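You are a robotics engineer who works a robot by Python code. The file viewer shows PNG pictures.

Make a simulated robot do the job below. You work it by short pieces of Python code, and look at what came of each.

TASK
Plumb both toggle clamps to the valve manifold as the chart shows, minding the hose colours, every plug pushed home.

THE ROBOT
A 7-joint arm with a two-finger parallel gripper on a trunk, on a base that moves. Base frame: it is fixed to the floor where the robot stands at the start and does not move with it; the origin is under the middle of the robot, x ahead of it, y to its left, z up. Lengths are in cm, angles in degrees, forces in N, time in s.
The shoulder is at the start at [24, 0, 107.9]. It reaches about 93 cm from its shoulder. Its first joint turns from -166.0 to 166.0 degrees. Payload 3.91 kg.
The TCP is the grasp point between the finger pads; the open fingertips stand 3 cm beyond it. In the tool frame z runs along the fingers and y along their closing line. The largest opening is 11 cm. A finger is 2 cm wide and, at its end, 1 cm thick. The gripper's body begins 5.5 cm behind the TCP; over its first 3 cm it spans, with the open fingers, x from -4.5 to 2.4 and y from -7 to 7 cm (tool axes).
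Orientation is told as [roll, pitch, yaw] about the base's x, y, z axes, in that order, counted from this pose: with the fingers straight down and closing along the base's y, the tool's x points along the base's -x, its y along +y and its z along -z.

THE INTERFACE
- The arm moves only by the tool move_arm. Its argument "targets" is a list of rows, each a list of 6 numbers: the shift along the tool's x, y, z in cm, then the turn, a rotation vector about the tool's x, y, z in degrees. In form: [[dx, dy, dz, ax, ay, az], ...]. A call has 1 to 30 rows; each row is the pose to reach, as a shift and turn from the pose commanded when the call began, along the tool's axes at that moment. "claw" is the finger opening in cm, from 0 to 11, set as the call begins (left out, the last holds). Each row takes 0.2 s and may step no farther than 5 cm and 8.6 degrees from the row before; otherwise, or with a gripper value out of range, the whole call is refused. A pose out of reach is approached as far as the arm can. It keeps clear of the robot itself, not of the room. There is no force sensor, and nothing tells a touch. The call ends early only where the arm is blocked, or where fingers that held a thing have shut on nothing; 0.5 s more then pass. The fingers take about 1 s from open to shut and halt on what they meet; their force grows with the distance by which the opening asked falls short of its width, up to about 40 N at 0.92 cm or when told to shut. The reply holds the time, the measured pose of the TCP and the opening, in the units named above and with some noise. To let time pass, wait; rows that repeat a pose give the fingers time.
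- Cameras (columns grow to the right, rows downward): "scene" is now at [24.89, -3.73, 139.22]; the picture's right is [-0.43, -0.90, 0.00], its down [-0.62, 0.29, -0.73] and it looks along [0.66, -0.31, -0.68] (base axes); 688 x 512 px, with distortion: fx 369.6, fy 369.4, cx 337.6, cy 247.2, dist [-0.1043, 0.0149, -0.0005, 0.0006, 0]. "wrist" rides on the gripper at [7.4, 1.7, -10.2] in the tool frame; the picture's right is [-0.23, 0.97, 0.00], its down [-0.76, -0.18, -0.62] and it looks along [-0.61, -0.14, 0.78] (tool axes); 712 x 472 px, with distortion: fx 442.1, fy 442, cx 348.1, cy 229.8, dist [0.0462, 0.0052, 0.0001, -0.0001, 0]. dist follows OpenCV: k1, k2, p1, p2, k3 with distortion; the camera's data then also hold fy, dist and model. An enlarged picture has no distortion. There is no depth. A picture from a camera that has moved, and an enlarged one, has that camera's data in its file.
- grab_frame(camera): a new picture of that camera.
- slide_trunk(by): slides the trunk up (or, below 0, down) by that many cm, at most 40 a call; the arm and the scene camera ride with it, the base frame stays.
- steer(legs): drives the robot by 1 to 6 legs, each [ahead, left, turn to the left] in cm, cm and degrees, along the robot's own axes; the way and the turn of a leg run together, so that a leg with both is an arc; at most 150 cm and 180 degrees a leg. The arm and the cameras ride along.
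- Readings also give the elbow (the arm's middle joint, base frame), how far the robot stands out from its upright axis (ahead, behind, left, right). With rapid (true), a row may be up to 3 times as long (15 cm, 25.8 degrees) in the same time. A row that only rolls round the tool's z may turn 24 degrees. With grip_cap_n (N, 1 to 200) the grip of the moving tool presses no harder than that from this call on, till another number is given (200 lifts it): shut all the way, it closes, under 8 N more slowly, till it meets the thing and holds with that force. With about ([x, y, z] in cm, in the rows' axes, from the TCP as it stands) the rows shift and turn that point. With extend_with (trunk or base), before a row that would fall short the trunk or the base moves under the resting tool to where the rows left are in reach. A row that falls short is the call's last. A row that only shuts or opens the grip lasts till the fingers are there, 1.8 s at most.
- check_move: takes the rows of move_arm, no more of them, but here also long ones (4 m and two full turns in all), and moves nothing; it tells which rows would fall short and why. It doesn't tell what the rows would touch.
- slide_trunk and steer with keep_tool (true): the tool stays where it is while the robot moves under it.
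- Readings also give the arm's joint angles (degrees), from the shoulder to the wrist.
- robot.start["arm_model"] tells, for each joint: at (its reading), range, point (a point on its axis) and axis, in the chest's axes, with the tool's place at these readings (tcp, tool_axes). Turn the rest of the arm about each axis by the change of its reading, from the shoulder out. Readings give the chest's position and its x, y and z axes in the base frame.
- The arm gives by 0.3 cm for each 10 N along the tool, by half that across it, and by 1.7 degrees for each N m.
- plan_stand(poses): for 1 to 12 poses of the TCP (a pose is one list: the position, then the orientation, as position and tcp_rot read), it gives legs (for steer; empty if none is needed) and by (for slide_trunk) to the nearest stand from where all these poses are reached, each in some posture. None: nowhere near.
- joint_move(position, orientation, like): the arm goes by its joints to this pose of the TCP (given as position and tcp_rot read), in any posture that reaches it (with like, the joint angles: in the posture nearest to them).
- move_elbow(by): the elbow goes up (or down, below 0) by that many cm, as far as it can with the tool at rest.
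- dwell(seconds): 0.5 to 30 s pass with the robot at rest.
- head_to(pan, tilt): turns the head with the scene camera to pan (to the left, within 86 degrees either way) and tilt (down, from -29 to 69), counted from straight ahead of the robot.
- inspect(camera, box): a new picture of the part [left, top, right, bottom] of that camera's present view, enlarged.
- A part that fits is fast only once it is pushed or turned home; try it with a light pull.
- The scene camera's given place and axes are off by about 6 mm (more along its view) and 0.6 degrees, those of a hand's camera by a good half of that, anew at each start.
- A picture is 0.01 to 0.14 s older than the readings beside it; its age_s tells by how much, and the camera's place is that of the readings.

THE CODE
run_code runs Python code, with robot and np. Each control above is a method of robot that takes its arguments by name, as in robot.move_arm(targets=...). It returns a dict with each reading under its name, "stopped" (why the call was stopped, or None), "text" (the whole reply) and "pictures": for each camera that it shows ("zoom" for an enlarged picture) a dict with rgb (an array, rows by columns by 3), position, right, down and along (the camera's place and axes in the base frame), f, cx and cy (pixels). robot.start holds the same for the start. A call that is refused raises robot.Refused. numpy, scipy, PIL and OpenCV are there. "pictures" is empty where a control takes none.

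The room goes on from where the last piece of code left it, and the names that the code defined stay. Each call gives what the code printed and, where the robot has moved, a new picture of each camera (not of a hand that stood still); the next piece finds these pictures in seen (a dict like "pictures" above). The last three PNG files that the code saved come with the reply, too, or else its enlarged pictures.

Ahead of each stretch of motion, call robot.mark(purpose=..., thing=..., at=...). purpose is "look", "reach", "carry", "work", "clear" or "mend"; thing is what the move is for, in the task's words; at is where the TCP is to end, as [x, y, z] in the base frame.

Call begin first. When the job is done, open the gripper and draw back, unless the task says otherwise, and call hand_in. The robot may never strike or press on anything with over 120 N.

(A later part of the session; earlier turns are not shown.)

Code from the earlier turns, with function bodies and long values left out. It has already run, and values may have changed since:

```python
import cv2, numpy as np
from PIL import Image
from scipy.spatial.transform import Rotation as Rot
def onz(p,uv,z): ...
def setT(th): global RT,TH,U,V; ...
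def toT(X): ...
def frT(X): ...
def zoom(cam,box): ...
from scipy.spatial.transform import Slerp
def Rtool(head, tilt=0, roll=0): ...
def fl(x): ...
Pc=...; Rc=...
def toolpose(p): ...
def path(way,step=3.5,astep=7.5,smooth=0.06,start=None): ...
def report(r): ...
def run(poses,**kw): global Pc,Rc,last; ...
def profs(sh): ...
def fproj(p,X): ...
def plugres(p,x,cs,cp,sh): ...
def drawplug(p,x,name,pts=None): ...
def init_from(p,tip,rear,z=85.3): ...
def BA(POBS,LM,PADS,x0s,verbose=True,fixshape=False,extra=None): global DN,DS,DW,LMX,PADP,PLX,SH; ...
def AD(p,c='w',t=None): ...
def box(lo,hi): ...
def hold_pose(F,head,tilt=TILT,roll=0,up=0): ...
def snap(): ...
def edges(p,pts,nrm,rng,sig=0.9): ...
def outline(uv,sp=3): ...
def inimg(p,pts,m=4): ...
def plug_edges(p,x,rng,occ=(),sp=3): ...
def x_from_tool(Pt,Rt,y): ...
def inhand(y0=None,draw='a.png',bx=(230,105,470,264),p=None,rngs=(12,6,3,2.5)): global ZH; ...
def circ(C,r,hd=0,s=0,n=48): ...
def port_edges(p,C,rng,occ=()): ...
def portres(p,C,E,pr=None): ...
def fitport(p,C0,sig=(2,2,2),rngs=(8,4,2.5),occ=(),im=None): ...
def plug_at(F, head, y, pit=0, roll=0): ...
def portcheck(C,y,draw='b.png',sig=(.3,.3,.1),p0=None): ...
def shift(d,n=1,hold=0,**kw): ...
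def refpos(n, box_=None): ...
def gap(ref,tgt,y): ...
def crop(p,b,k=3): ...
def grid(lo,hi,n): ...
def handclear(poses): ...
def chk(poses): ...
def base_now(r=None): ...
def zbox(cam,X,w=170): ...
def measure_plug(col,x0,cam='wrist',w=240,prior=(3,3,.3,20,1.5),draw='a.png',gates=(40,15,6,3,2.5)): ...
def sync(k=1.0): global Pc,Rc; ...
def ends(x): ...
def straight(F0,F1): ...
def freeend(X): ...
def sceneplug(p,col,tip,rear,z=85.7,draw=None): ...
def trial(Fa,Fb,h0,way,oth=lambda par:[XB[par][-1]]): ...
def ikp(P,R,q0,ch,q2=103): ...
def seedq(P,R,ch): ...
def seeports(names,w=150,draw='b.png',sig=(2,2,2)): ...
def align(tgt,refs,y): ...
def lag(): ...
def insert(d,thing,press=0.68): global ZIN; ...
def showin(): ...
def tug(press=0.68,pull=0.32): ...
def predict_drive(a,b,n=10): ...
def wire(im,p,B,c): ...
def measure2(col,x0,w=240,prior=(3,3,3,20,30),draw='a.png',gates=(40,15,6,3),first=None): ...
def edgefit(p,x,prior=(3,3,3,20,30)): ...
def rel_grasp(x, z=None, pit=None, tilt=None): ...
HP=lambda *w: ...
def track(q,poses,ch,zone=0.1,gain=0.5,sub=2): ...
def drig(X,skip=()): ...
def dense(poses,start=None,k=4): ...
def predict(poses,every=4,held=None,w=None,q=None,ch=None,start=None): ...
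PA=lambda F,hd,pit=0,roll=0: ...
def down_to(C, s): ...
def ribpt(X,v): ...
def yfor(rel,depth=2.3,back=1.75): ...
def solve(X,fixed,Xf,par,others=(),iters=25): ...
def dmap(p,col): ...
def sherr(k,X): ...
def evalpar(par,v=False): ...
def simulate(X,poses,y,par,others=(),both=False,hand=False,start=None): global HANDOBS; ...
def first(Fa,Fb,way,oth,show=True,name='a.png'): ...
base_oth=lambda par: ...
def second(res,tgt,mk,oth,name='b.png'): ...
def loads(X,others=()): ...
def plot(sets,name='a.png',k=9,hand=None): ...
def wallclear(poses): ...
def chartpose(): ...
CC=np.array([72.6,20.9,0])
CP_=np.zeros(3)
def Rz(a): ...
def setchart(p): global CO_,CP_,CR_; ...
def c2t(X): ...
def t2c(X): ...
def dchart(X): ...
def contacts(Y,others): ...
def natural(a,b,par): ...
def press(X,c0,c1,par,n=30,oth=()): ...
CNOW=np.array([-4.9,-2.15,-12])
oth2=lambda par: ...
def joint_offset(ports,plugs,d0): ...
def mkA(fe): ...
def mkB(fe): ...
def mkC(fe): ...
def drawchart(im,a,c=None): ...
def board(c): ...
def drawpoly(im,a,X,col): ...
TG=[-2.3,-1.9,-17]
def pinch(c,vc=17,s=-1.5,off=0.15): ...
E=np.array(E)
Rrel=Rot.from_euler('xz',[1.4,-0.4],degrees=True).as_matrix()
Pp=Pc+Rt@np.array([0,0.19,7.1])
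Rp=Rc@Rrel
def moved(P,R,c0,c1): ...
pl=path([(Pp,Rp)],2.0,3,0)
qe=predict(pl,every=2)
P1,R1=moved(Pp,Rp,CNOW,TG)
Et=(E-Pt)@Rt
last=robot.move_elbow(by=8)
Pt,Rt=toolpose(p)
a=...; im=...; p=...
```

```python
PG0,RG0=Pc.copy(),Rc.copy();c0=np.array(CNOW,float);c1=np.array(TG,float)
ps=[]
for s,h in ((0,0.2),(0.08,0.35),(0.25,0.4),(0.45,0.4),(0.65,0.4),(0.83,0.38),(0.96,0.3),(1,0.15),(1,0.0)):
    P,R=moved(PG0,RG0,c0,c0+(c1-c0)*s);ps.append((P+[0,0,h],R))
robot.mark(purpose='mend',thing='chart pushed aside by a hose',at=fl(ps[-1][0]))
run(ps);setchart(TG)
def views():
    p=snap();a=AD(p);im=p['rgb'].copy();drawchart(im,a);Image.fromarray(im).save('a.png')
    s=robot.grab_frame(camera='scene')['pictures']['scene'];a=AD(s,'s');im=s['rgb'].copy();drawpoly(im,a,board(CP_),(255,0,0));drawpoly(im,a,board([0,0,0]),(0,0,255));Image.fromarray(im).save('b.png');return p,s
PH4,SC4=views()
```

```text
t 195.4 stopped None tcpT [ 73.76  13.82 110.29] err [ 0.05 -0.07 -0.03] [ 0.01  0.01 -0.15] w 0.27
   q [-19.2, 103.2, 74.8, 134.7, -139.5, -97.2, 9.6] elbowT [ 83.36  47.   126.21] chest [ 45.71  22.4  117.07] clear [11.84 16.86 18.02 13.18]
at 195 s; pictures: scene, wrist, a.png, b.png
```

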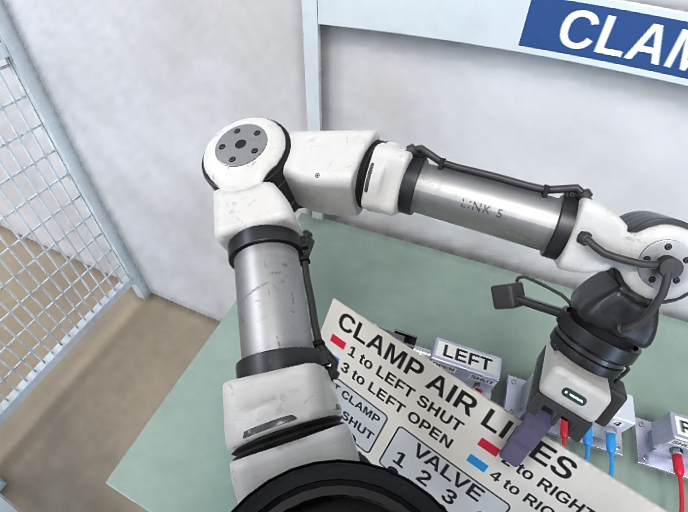

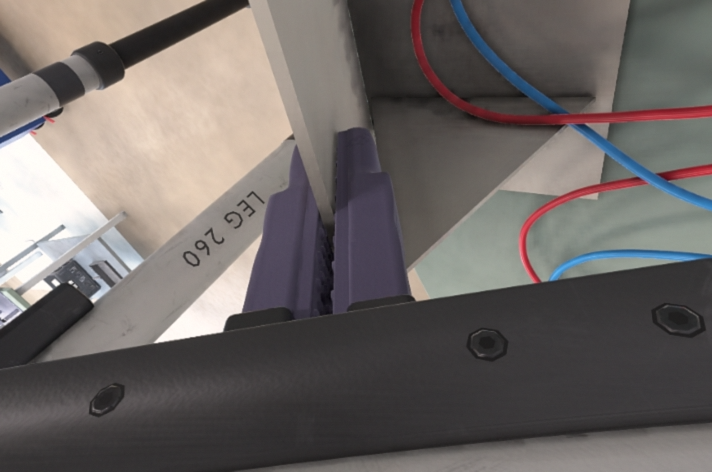

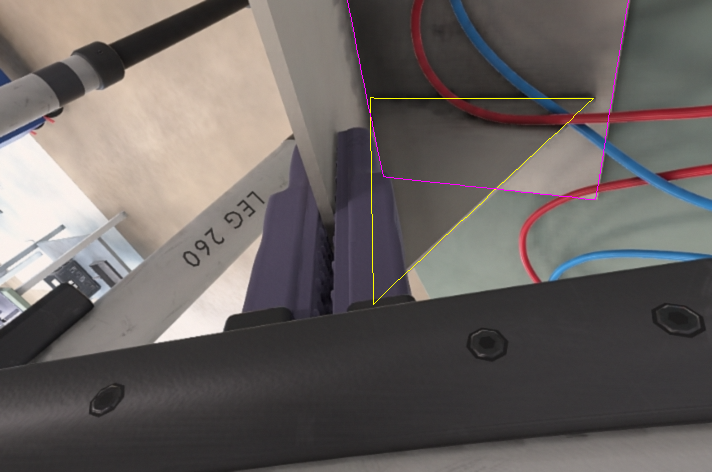

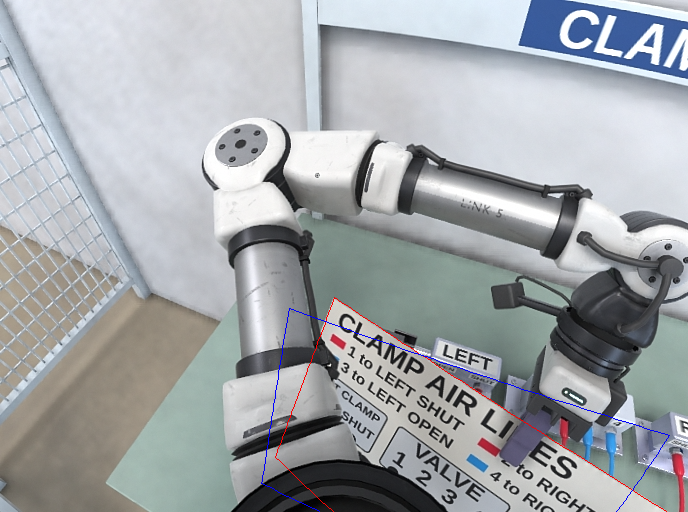

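```python
robot.mark(purpose='clear',thing='chart',at=fl(Pc))
run([(Pc,Rc)],claw=4.0)
PH5,SC5=views()
```

```text
t 196.4 stopped None tcpT [ 73.75  13.81 110.29] err [ 0.05 -0.08 -0.03] [ 0.01  0.01 -0.15] w 3.97
   q [-19.1, 103.2, 74.8, 134.7, -139.5, -97.1, 9.6] elbowT [ 83.36  47.   126.21] chest [ 45.71  22.39 117.06] clear [13.69 15.63 16.39 11.95]
at 196 s; pictures: scene, wrist, a.png, b.png
```

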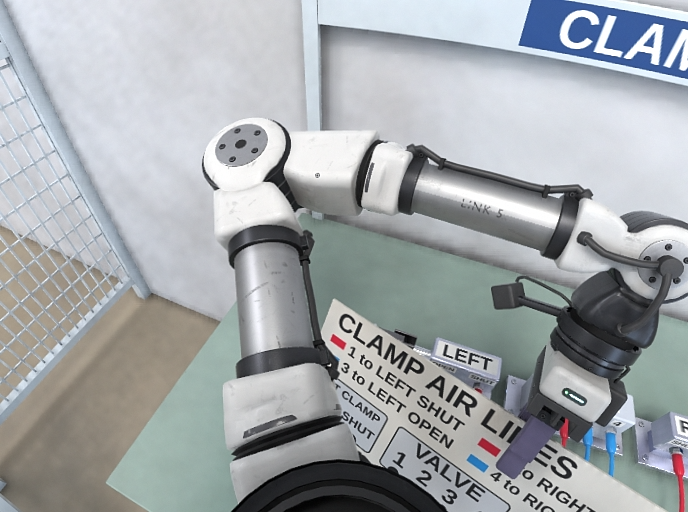

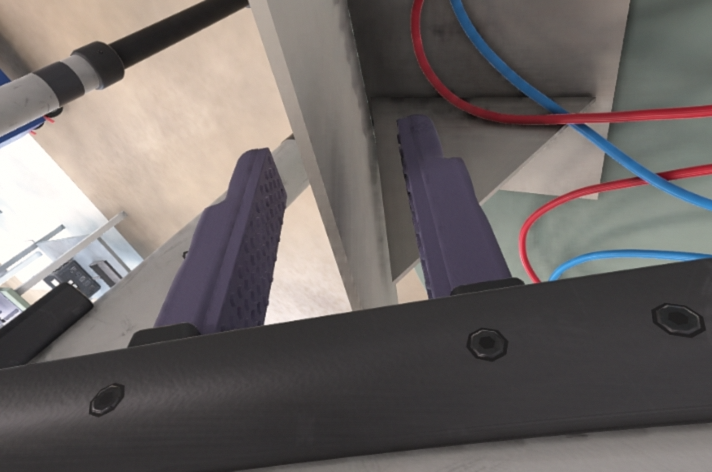

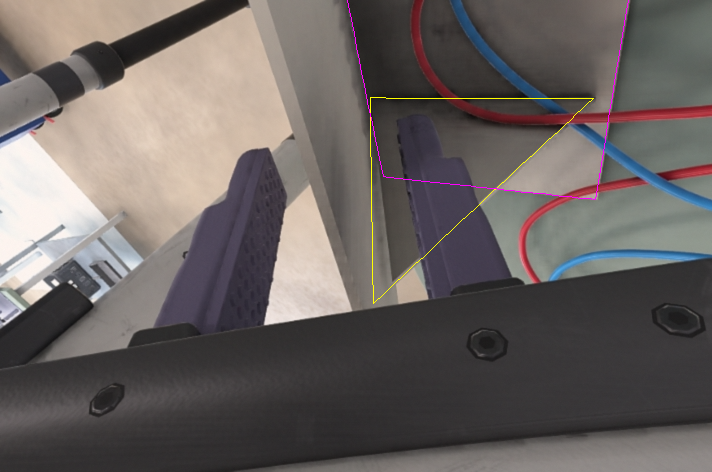

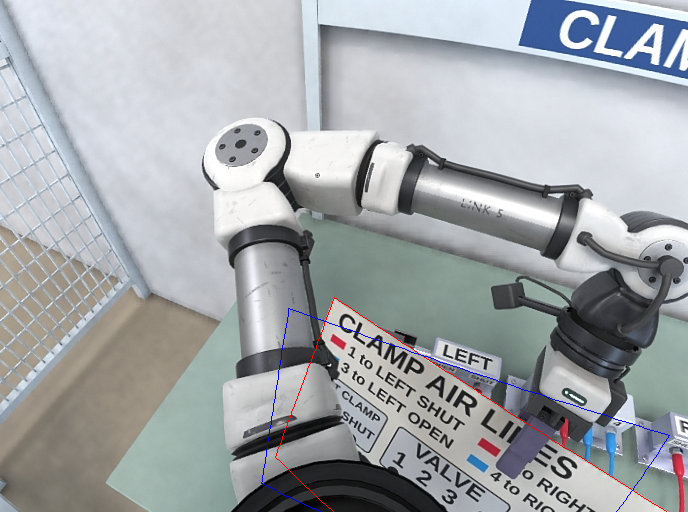

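```python
z0=zoom('wrist',[470,70,680,209])
last=robot.dwell(seconds=6)
z1=zoom('wrist',[470,70,680,209])
f=lambda z:cv2.cvtColor(z['rgb'],cv2.COLOR_RGB2GRAY).astype(np.float32)
print(cv2.phaseCorrelate(f(z0),f(z1),cv2.createHanningWindow(f(z0).shape[::-1],cv2.CV_32F)))
Image.fromarray(np.hstack([z0['rgb'],z1['rgb']])).save('a.png')
for u in (63,70.5,72.6,77.8): X=np.array([u,20.9,85]);print(u,np.linalg.norm(c2t(X)-X))
# way out
zt=Rc[:,2]
Pe=frT([88,16,124]);Re=Rc
way=[(Pc-zt*7,Rc),(Pc-zt*11+U*1.0,Rc),(Pe,Re)]
pl=path(way,3,7,0.06);predict(pl,every=3);print(wallclear(pl));chk(pl)
```

```text
((0.06656661248422324, -0.12504510002739266), 0.9392588885625204)
63 2.087727380654739
70.5 2.55541968985948
72.6 2.9832867780352563
77.8 4.252704306697617
2 [ 76.9  12.9 116. ] [ -18.  109.   71.  125. -145. -103.   14.] elbow [ 83.  46. 130.] [15.8 19.2 20.9 18.5]
5 [ 82.6  13.5 121.2] [ -17.  113.   70.  112. -147. -111.   21.] elbow [ 82.  45. 132.] [17.1 21.3 24.5 25.7]
8 [ 88.  16. 124.] [ -18.  117.   73.  101. -145. -117.   31.] elbow [ 81.  44. 134.] [18.3 23.2 26.9 30.7]
rows 9 min arm [14.13 16.37 17.25 13.24] chart {'fing': 0.3, 'body': 4.3, 'cam': 8.2, 'wrist': 10.7} rig {'fing': 17.77, 'body': 20.5}
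19.8
every row is in reach
at 202 s; pictures: scene, wrist, a.png
```

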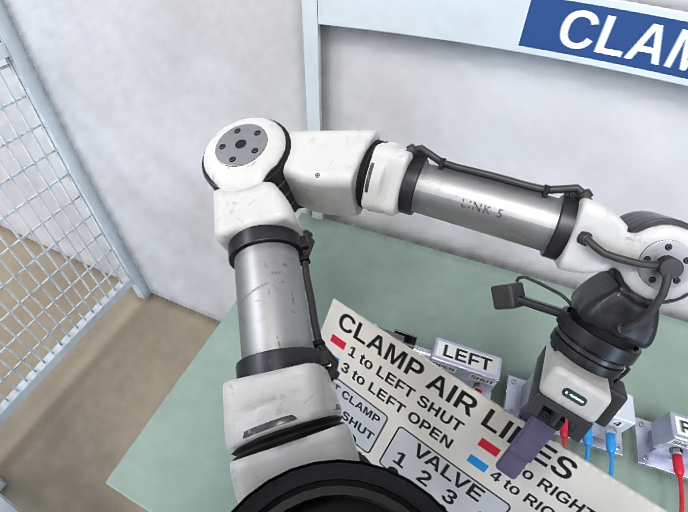

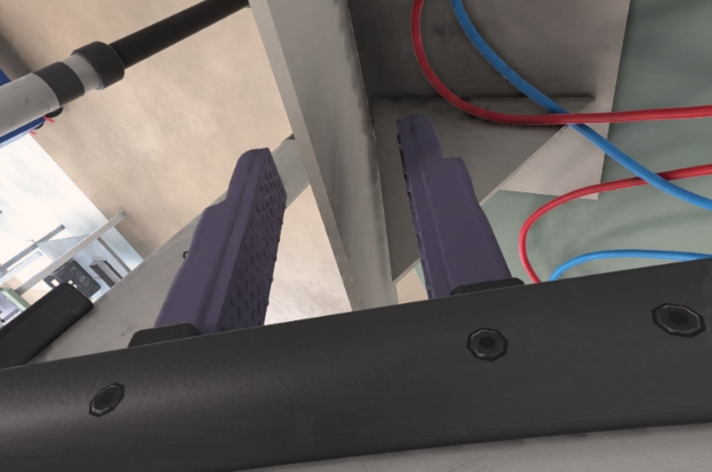

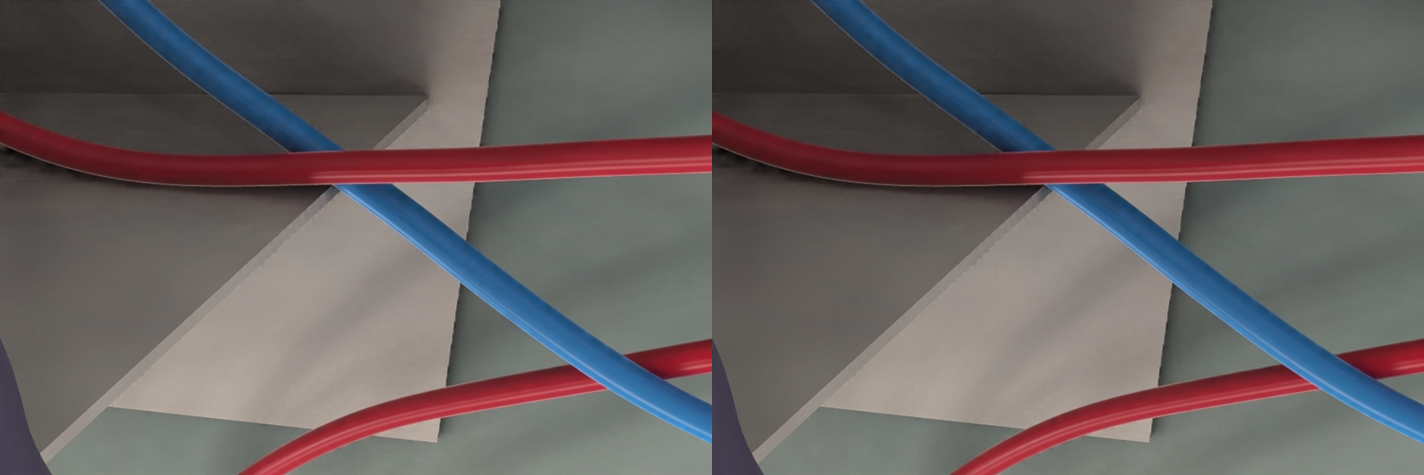

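```python
Pe=frT([85,23,128]);Re=Rtool(-95,0,0)
sl=Slerp([0,1],Rot.from_matrix([Rc,Re]))
way=[(Pc-zt*8,Rc),(Pc-zt*12+V*1.5,sl(0.25).as_matrix()),(Pe,Re)]
pl=path(way,3,6,0.06);predict(pl,every=2,w=8);print(wallclear(pl));chk(pl)
```

```text
1 [ 75.7  13.3 113.9] [ -19.  107.   72.  129. -143. -100.   12.] elbow [ 83.  46. 128.] [15.1 18.  19.3 16.1]
3 [ 78.3  13.2 118.8] [ -19.  110.   67.  122. -145. -105.   14.] elbow [ 82.  46. 131.] [16.8 20.6 22.7 21.5]
5 [ 80.9  16.1 122.6] [ -27.  114.   60.  120. -142. -107.   16.] elbow [ 78.  49. 133.] [19.3 23.9 25.6 25.5]
7 [ 83.2  20.  125.7] [ -36.  116.   54.  119. -138. -108.   22.] elbow [ 73.  52. 135.] [21.7 27.7 28.6 28.5]
9 [ 85.  23. 128.] [ -44.  118.   51.  117. -134. -107.   27.] elbow [ 70.  53. 136.] [21.8 30.3 30.9 30.6]
rows 10 min arm [14.15 16.41 17.3  13.3 ] chart {'fing': 0.3, 'body': 4.3, 'cam': 8.2, 'wrist': 10.8} rig {'fing': 16.09, 'body': 20.51}
30.5
every row is in reach
at 202 s; pictures: scene, wrist
```

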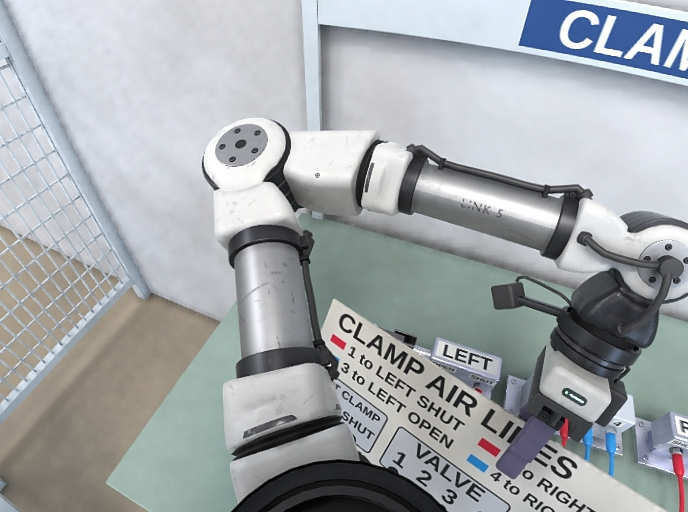

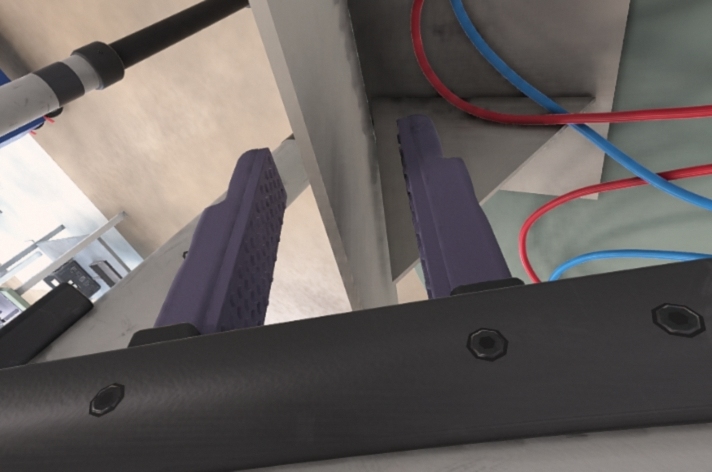

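```python
Pe=frT([88,21,121]);Re=Rtool(-97,0,-10)
print(toT(Re[:,2]),toT(Rc[:,2]))
sl=Slerp([0,1],Rot.from_matrix([Rc,Re]))
way=[(Pc-zt*8,Rc),(Pc-zt*11.5+V*1.0+U*1.0,sl(0.15).as_matrix()),(Pe,Re)]
pl=path(way,3,6,0.06);predict(pl,every=2,w=8)
assert toT(Re[:,2])[0]<0
robot.mark(purpose='clear',thing='chart and plumbed clamps',at=fl(Pe))
run(pl,claw=8)
PH6,SC6=views()
```

```text
[-0.17  0.02 -0.98] [-0.48  0.15 -0.87]
1 [ 75.7  13.3 114. ] [ -19.  107.   72.  129. -143. -100.   12.] elbow [ 83.  46. 129.] [15.2 18.1 19.3 16.2]
3 [ 78.8  13.  118.7] [ -18.  110.   69.  121. -146. -106.   15.] elbow [ 82.  45. 131.] [16.5 20.4 22.7 21.8]
5 [ 83.   16.  120.5] [ -25.  113.   66.  117. -141. -107.   21.] elbow [ 79.  48. 133.] [18.7 23.  24.5 24.7]
7 [ 87.   20.  120.9] [ -33.  115.   65.  116. -134. -105.   28.] elbow [ 75.  51. 134.] [20.7 25.2 25.7 25.9]
8 [ 88.  21. 121.] [ -35.  115.   65.  116. -132. -104.   29.] elbow [ 75.  52. 134.] [21.  25.5 25.9 26.1]
rows 9 min arm [14.16 16.43 17.32 13.34] chart {'fing': 0.3, 'body': 4.3, 'cam': 8.2, 'wrist': 10.8} rig {'fing': 16.1, 'body': 20.51}
t 204.8 stopped None tcpT [ 87.9   20.81 120.94] err [-0.1  -0.19 -0.06] [-0.19  0.12  0.2 ] w 7.97
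   q [-32.5, 109.9, 62.6, 116.0, -130.2, -108.1, 24.7] elbowT [ 76.79  51.69 130.96] chest [ 45.74  22.34 116.77] clear [19.26 23.05 23.78 25.89]
at 205 s; pictures: scene, wrist, a.png, b.png
```

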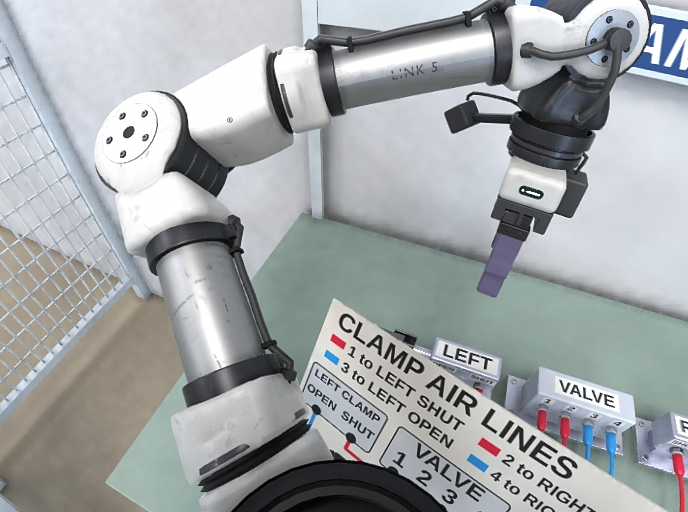

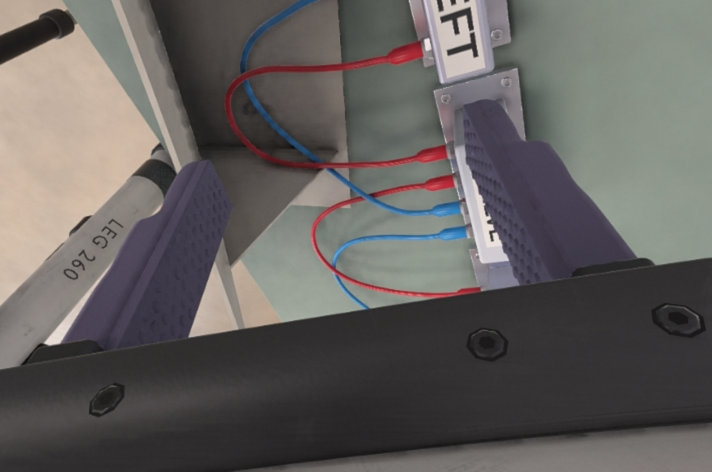

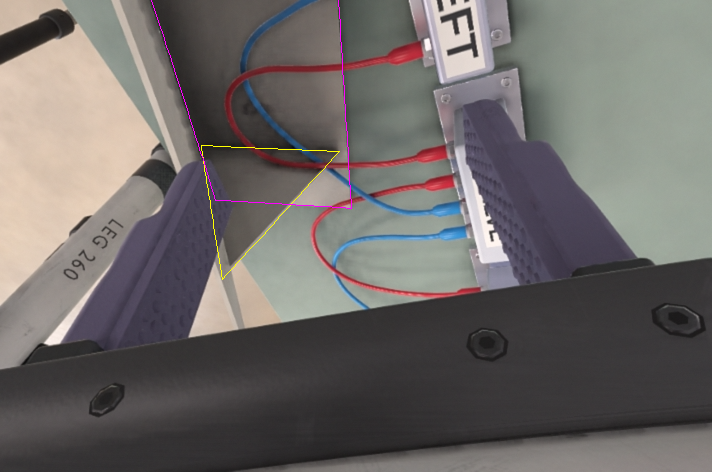

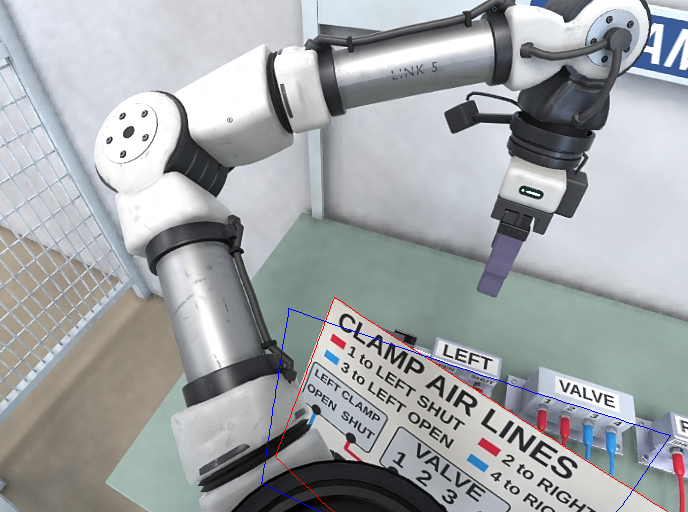

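```python
zw=zoom('wrist',[210,0,530,320]);Image.fromarray(zw['rgb']).save('a.png')
robot.mark(purpose='look',thing='plugs on the valve and the right clamp',at=fl(Pc))
r=robot.head_to(pan=-32,tilt=48)
z1=zbox('scene',[86,-11,89],260);Image.fromarray(z1['rgb']).save('b.png')
z2=zbox('scene',[76,20,106],400);Image.fromarray(z2['rgb']).save('c.png')
```

```text
at 206 s; pictures: scene, wrist, a.png, b.png, c.png
```

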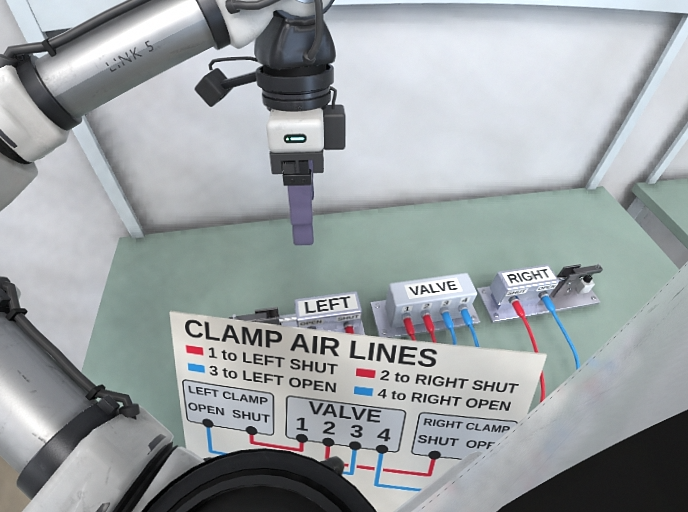

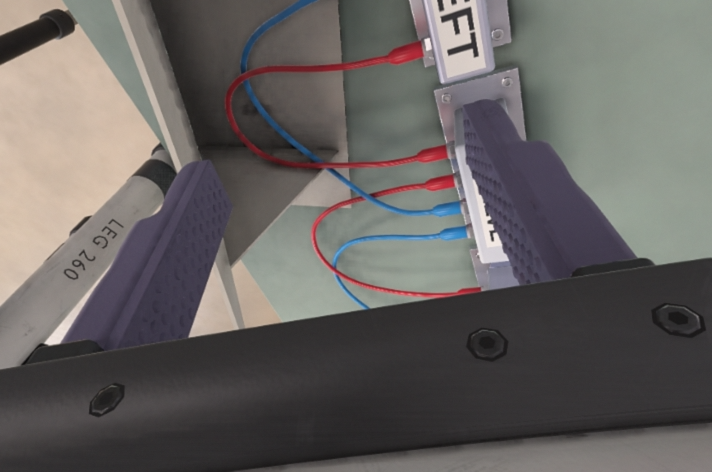

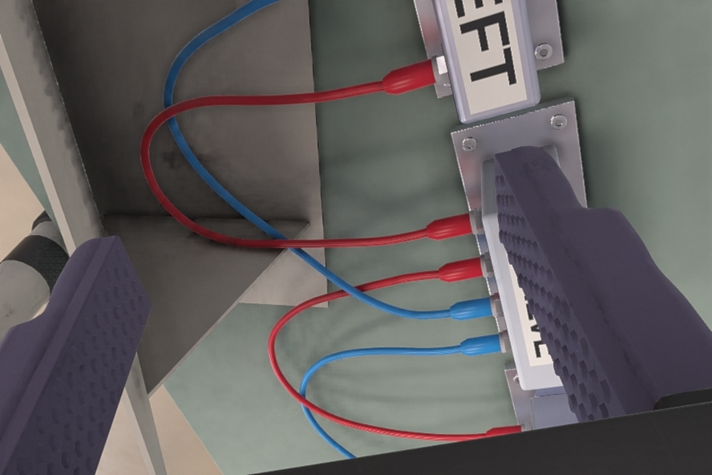

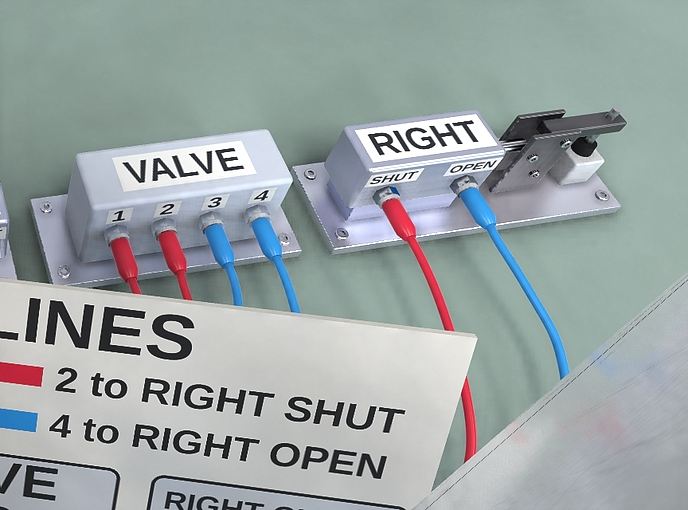

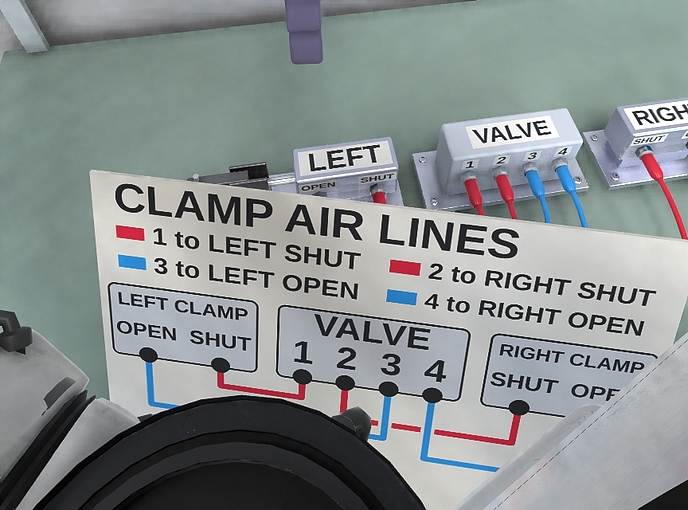

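```python
s=robot.grab_frame(camera='scene')['pictures']['scene'];a=AD(s,'s')
A_=toT(onz(a,(169.5,311.5),111.9));B_=toT(onz(a,(546,354),111.9));e=(A_-B_);th=np.degrees(np.arctan2(-e[0],e[1]))
cen=(A_+B_)/2+Rz(th)@np.array([-5.2,0,0]);print(A_,B_,np.linalg.norm(e),'turn',th,'shift',cen[:2]-CC[:2],np.linalg.norm(cen[:2]-CC[:2]))
```

```text
[ 81.17  37.39 111.9 ] [ 69.26  -2.36 111.9 ] 41.498290857682875 turn -16.683973724608528 shift [-2.37 -1.9 ] 3.031001208518819
at 206 s; pictures: none, as the robot has not moved
```

Request:
hand_in()

```text
Handed in.
```

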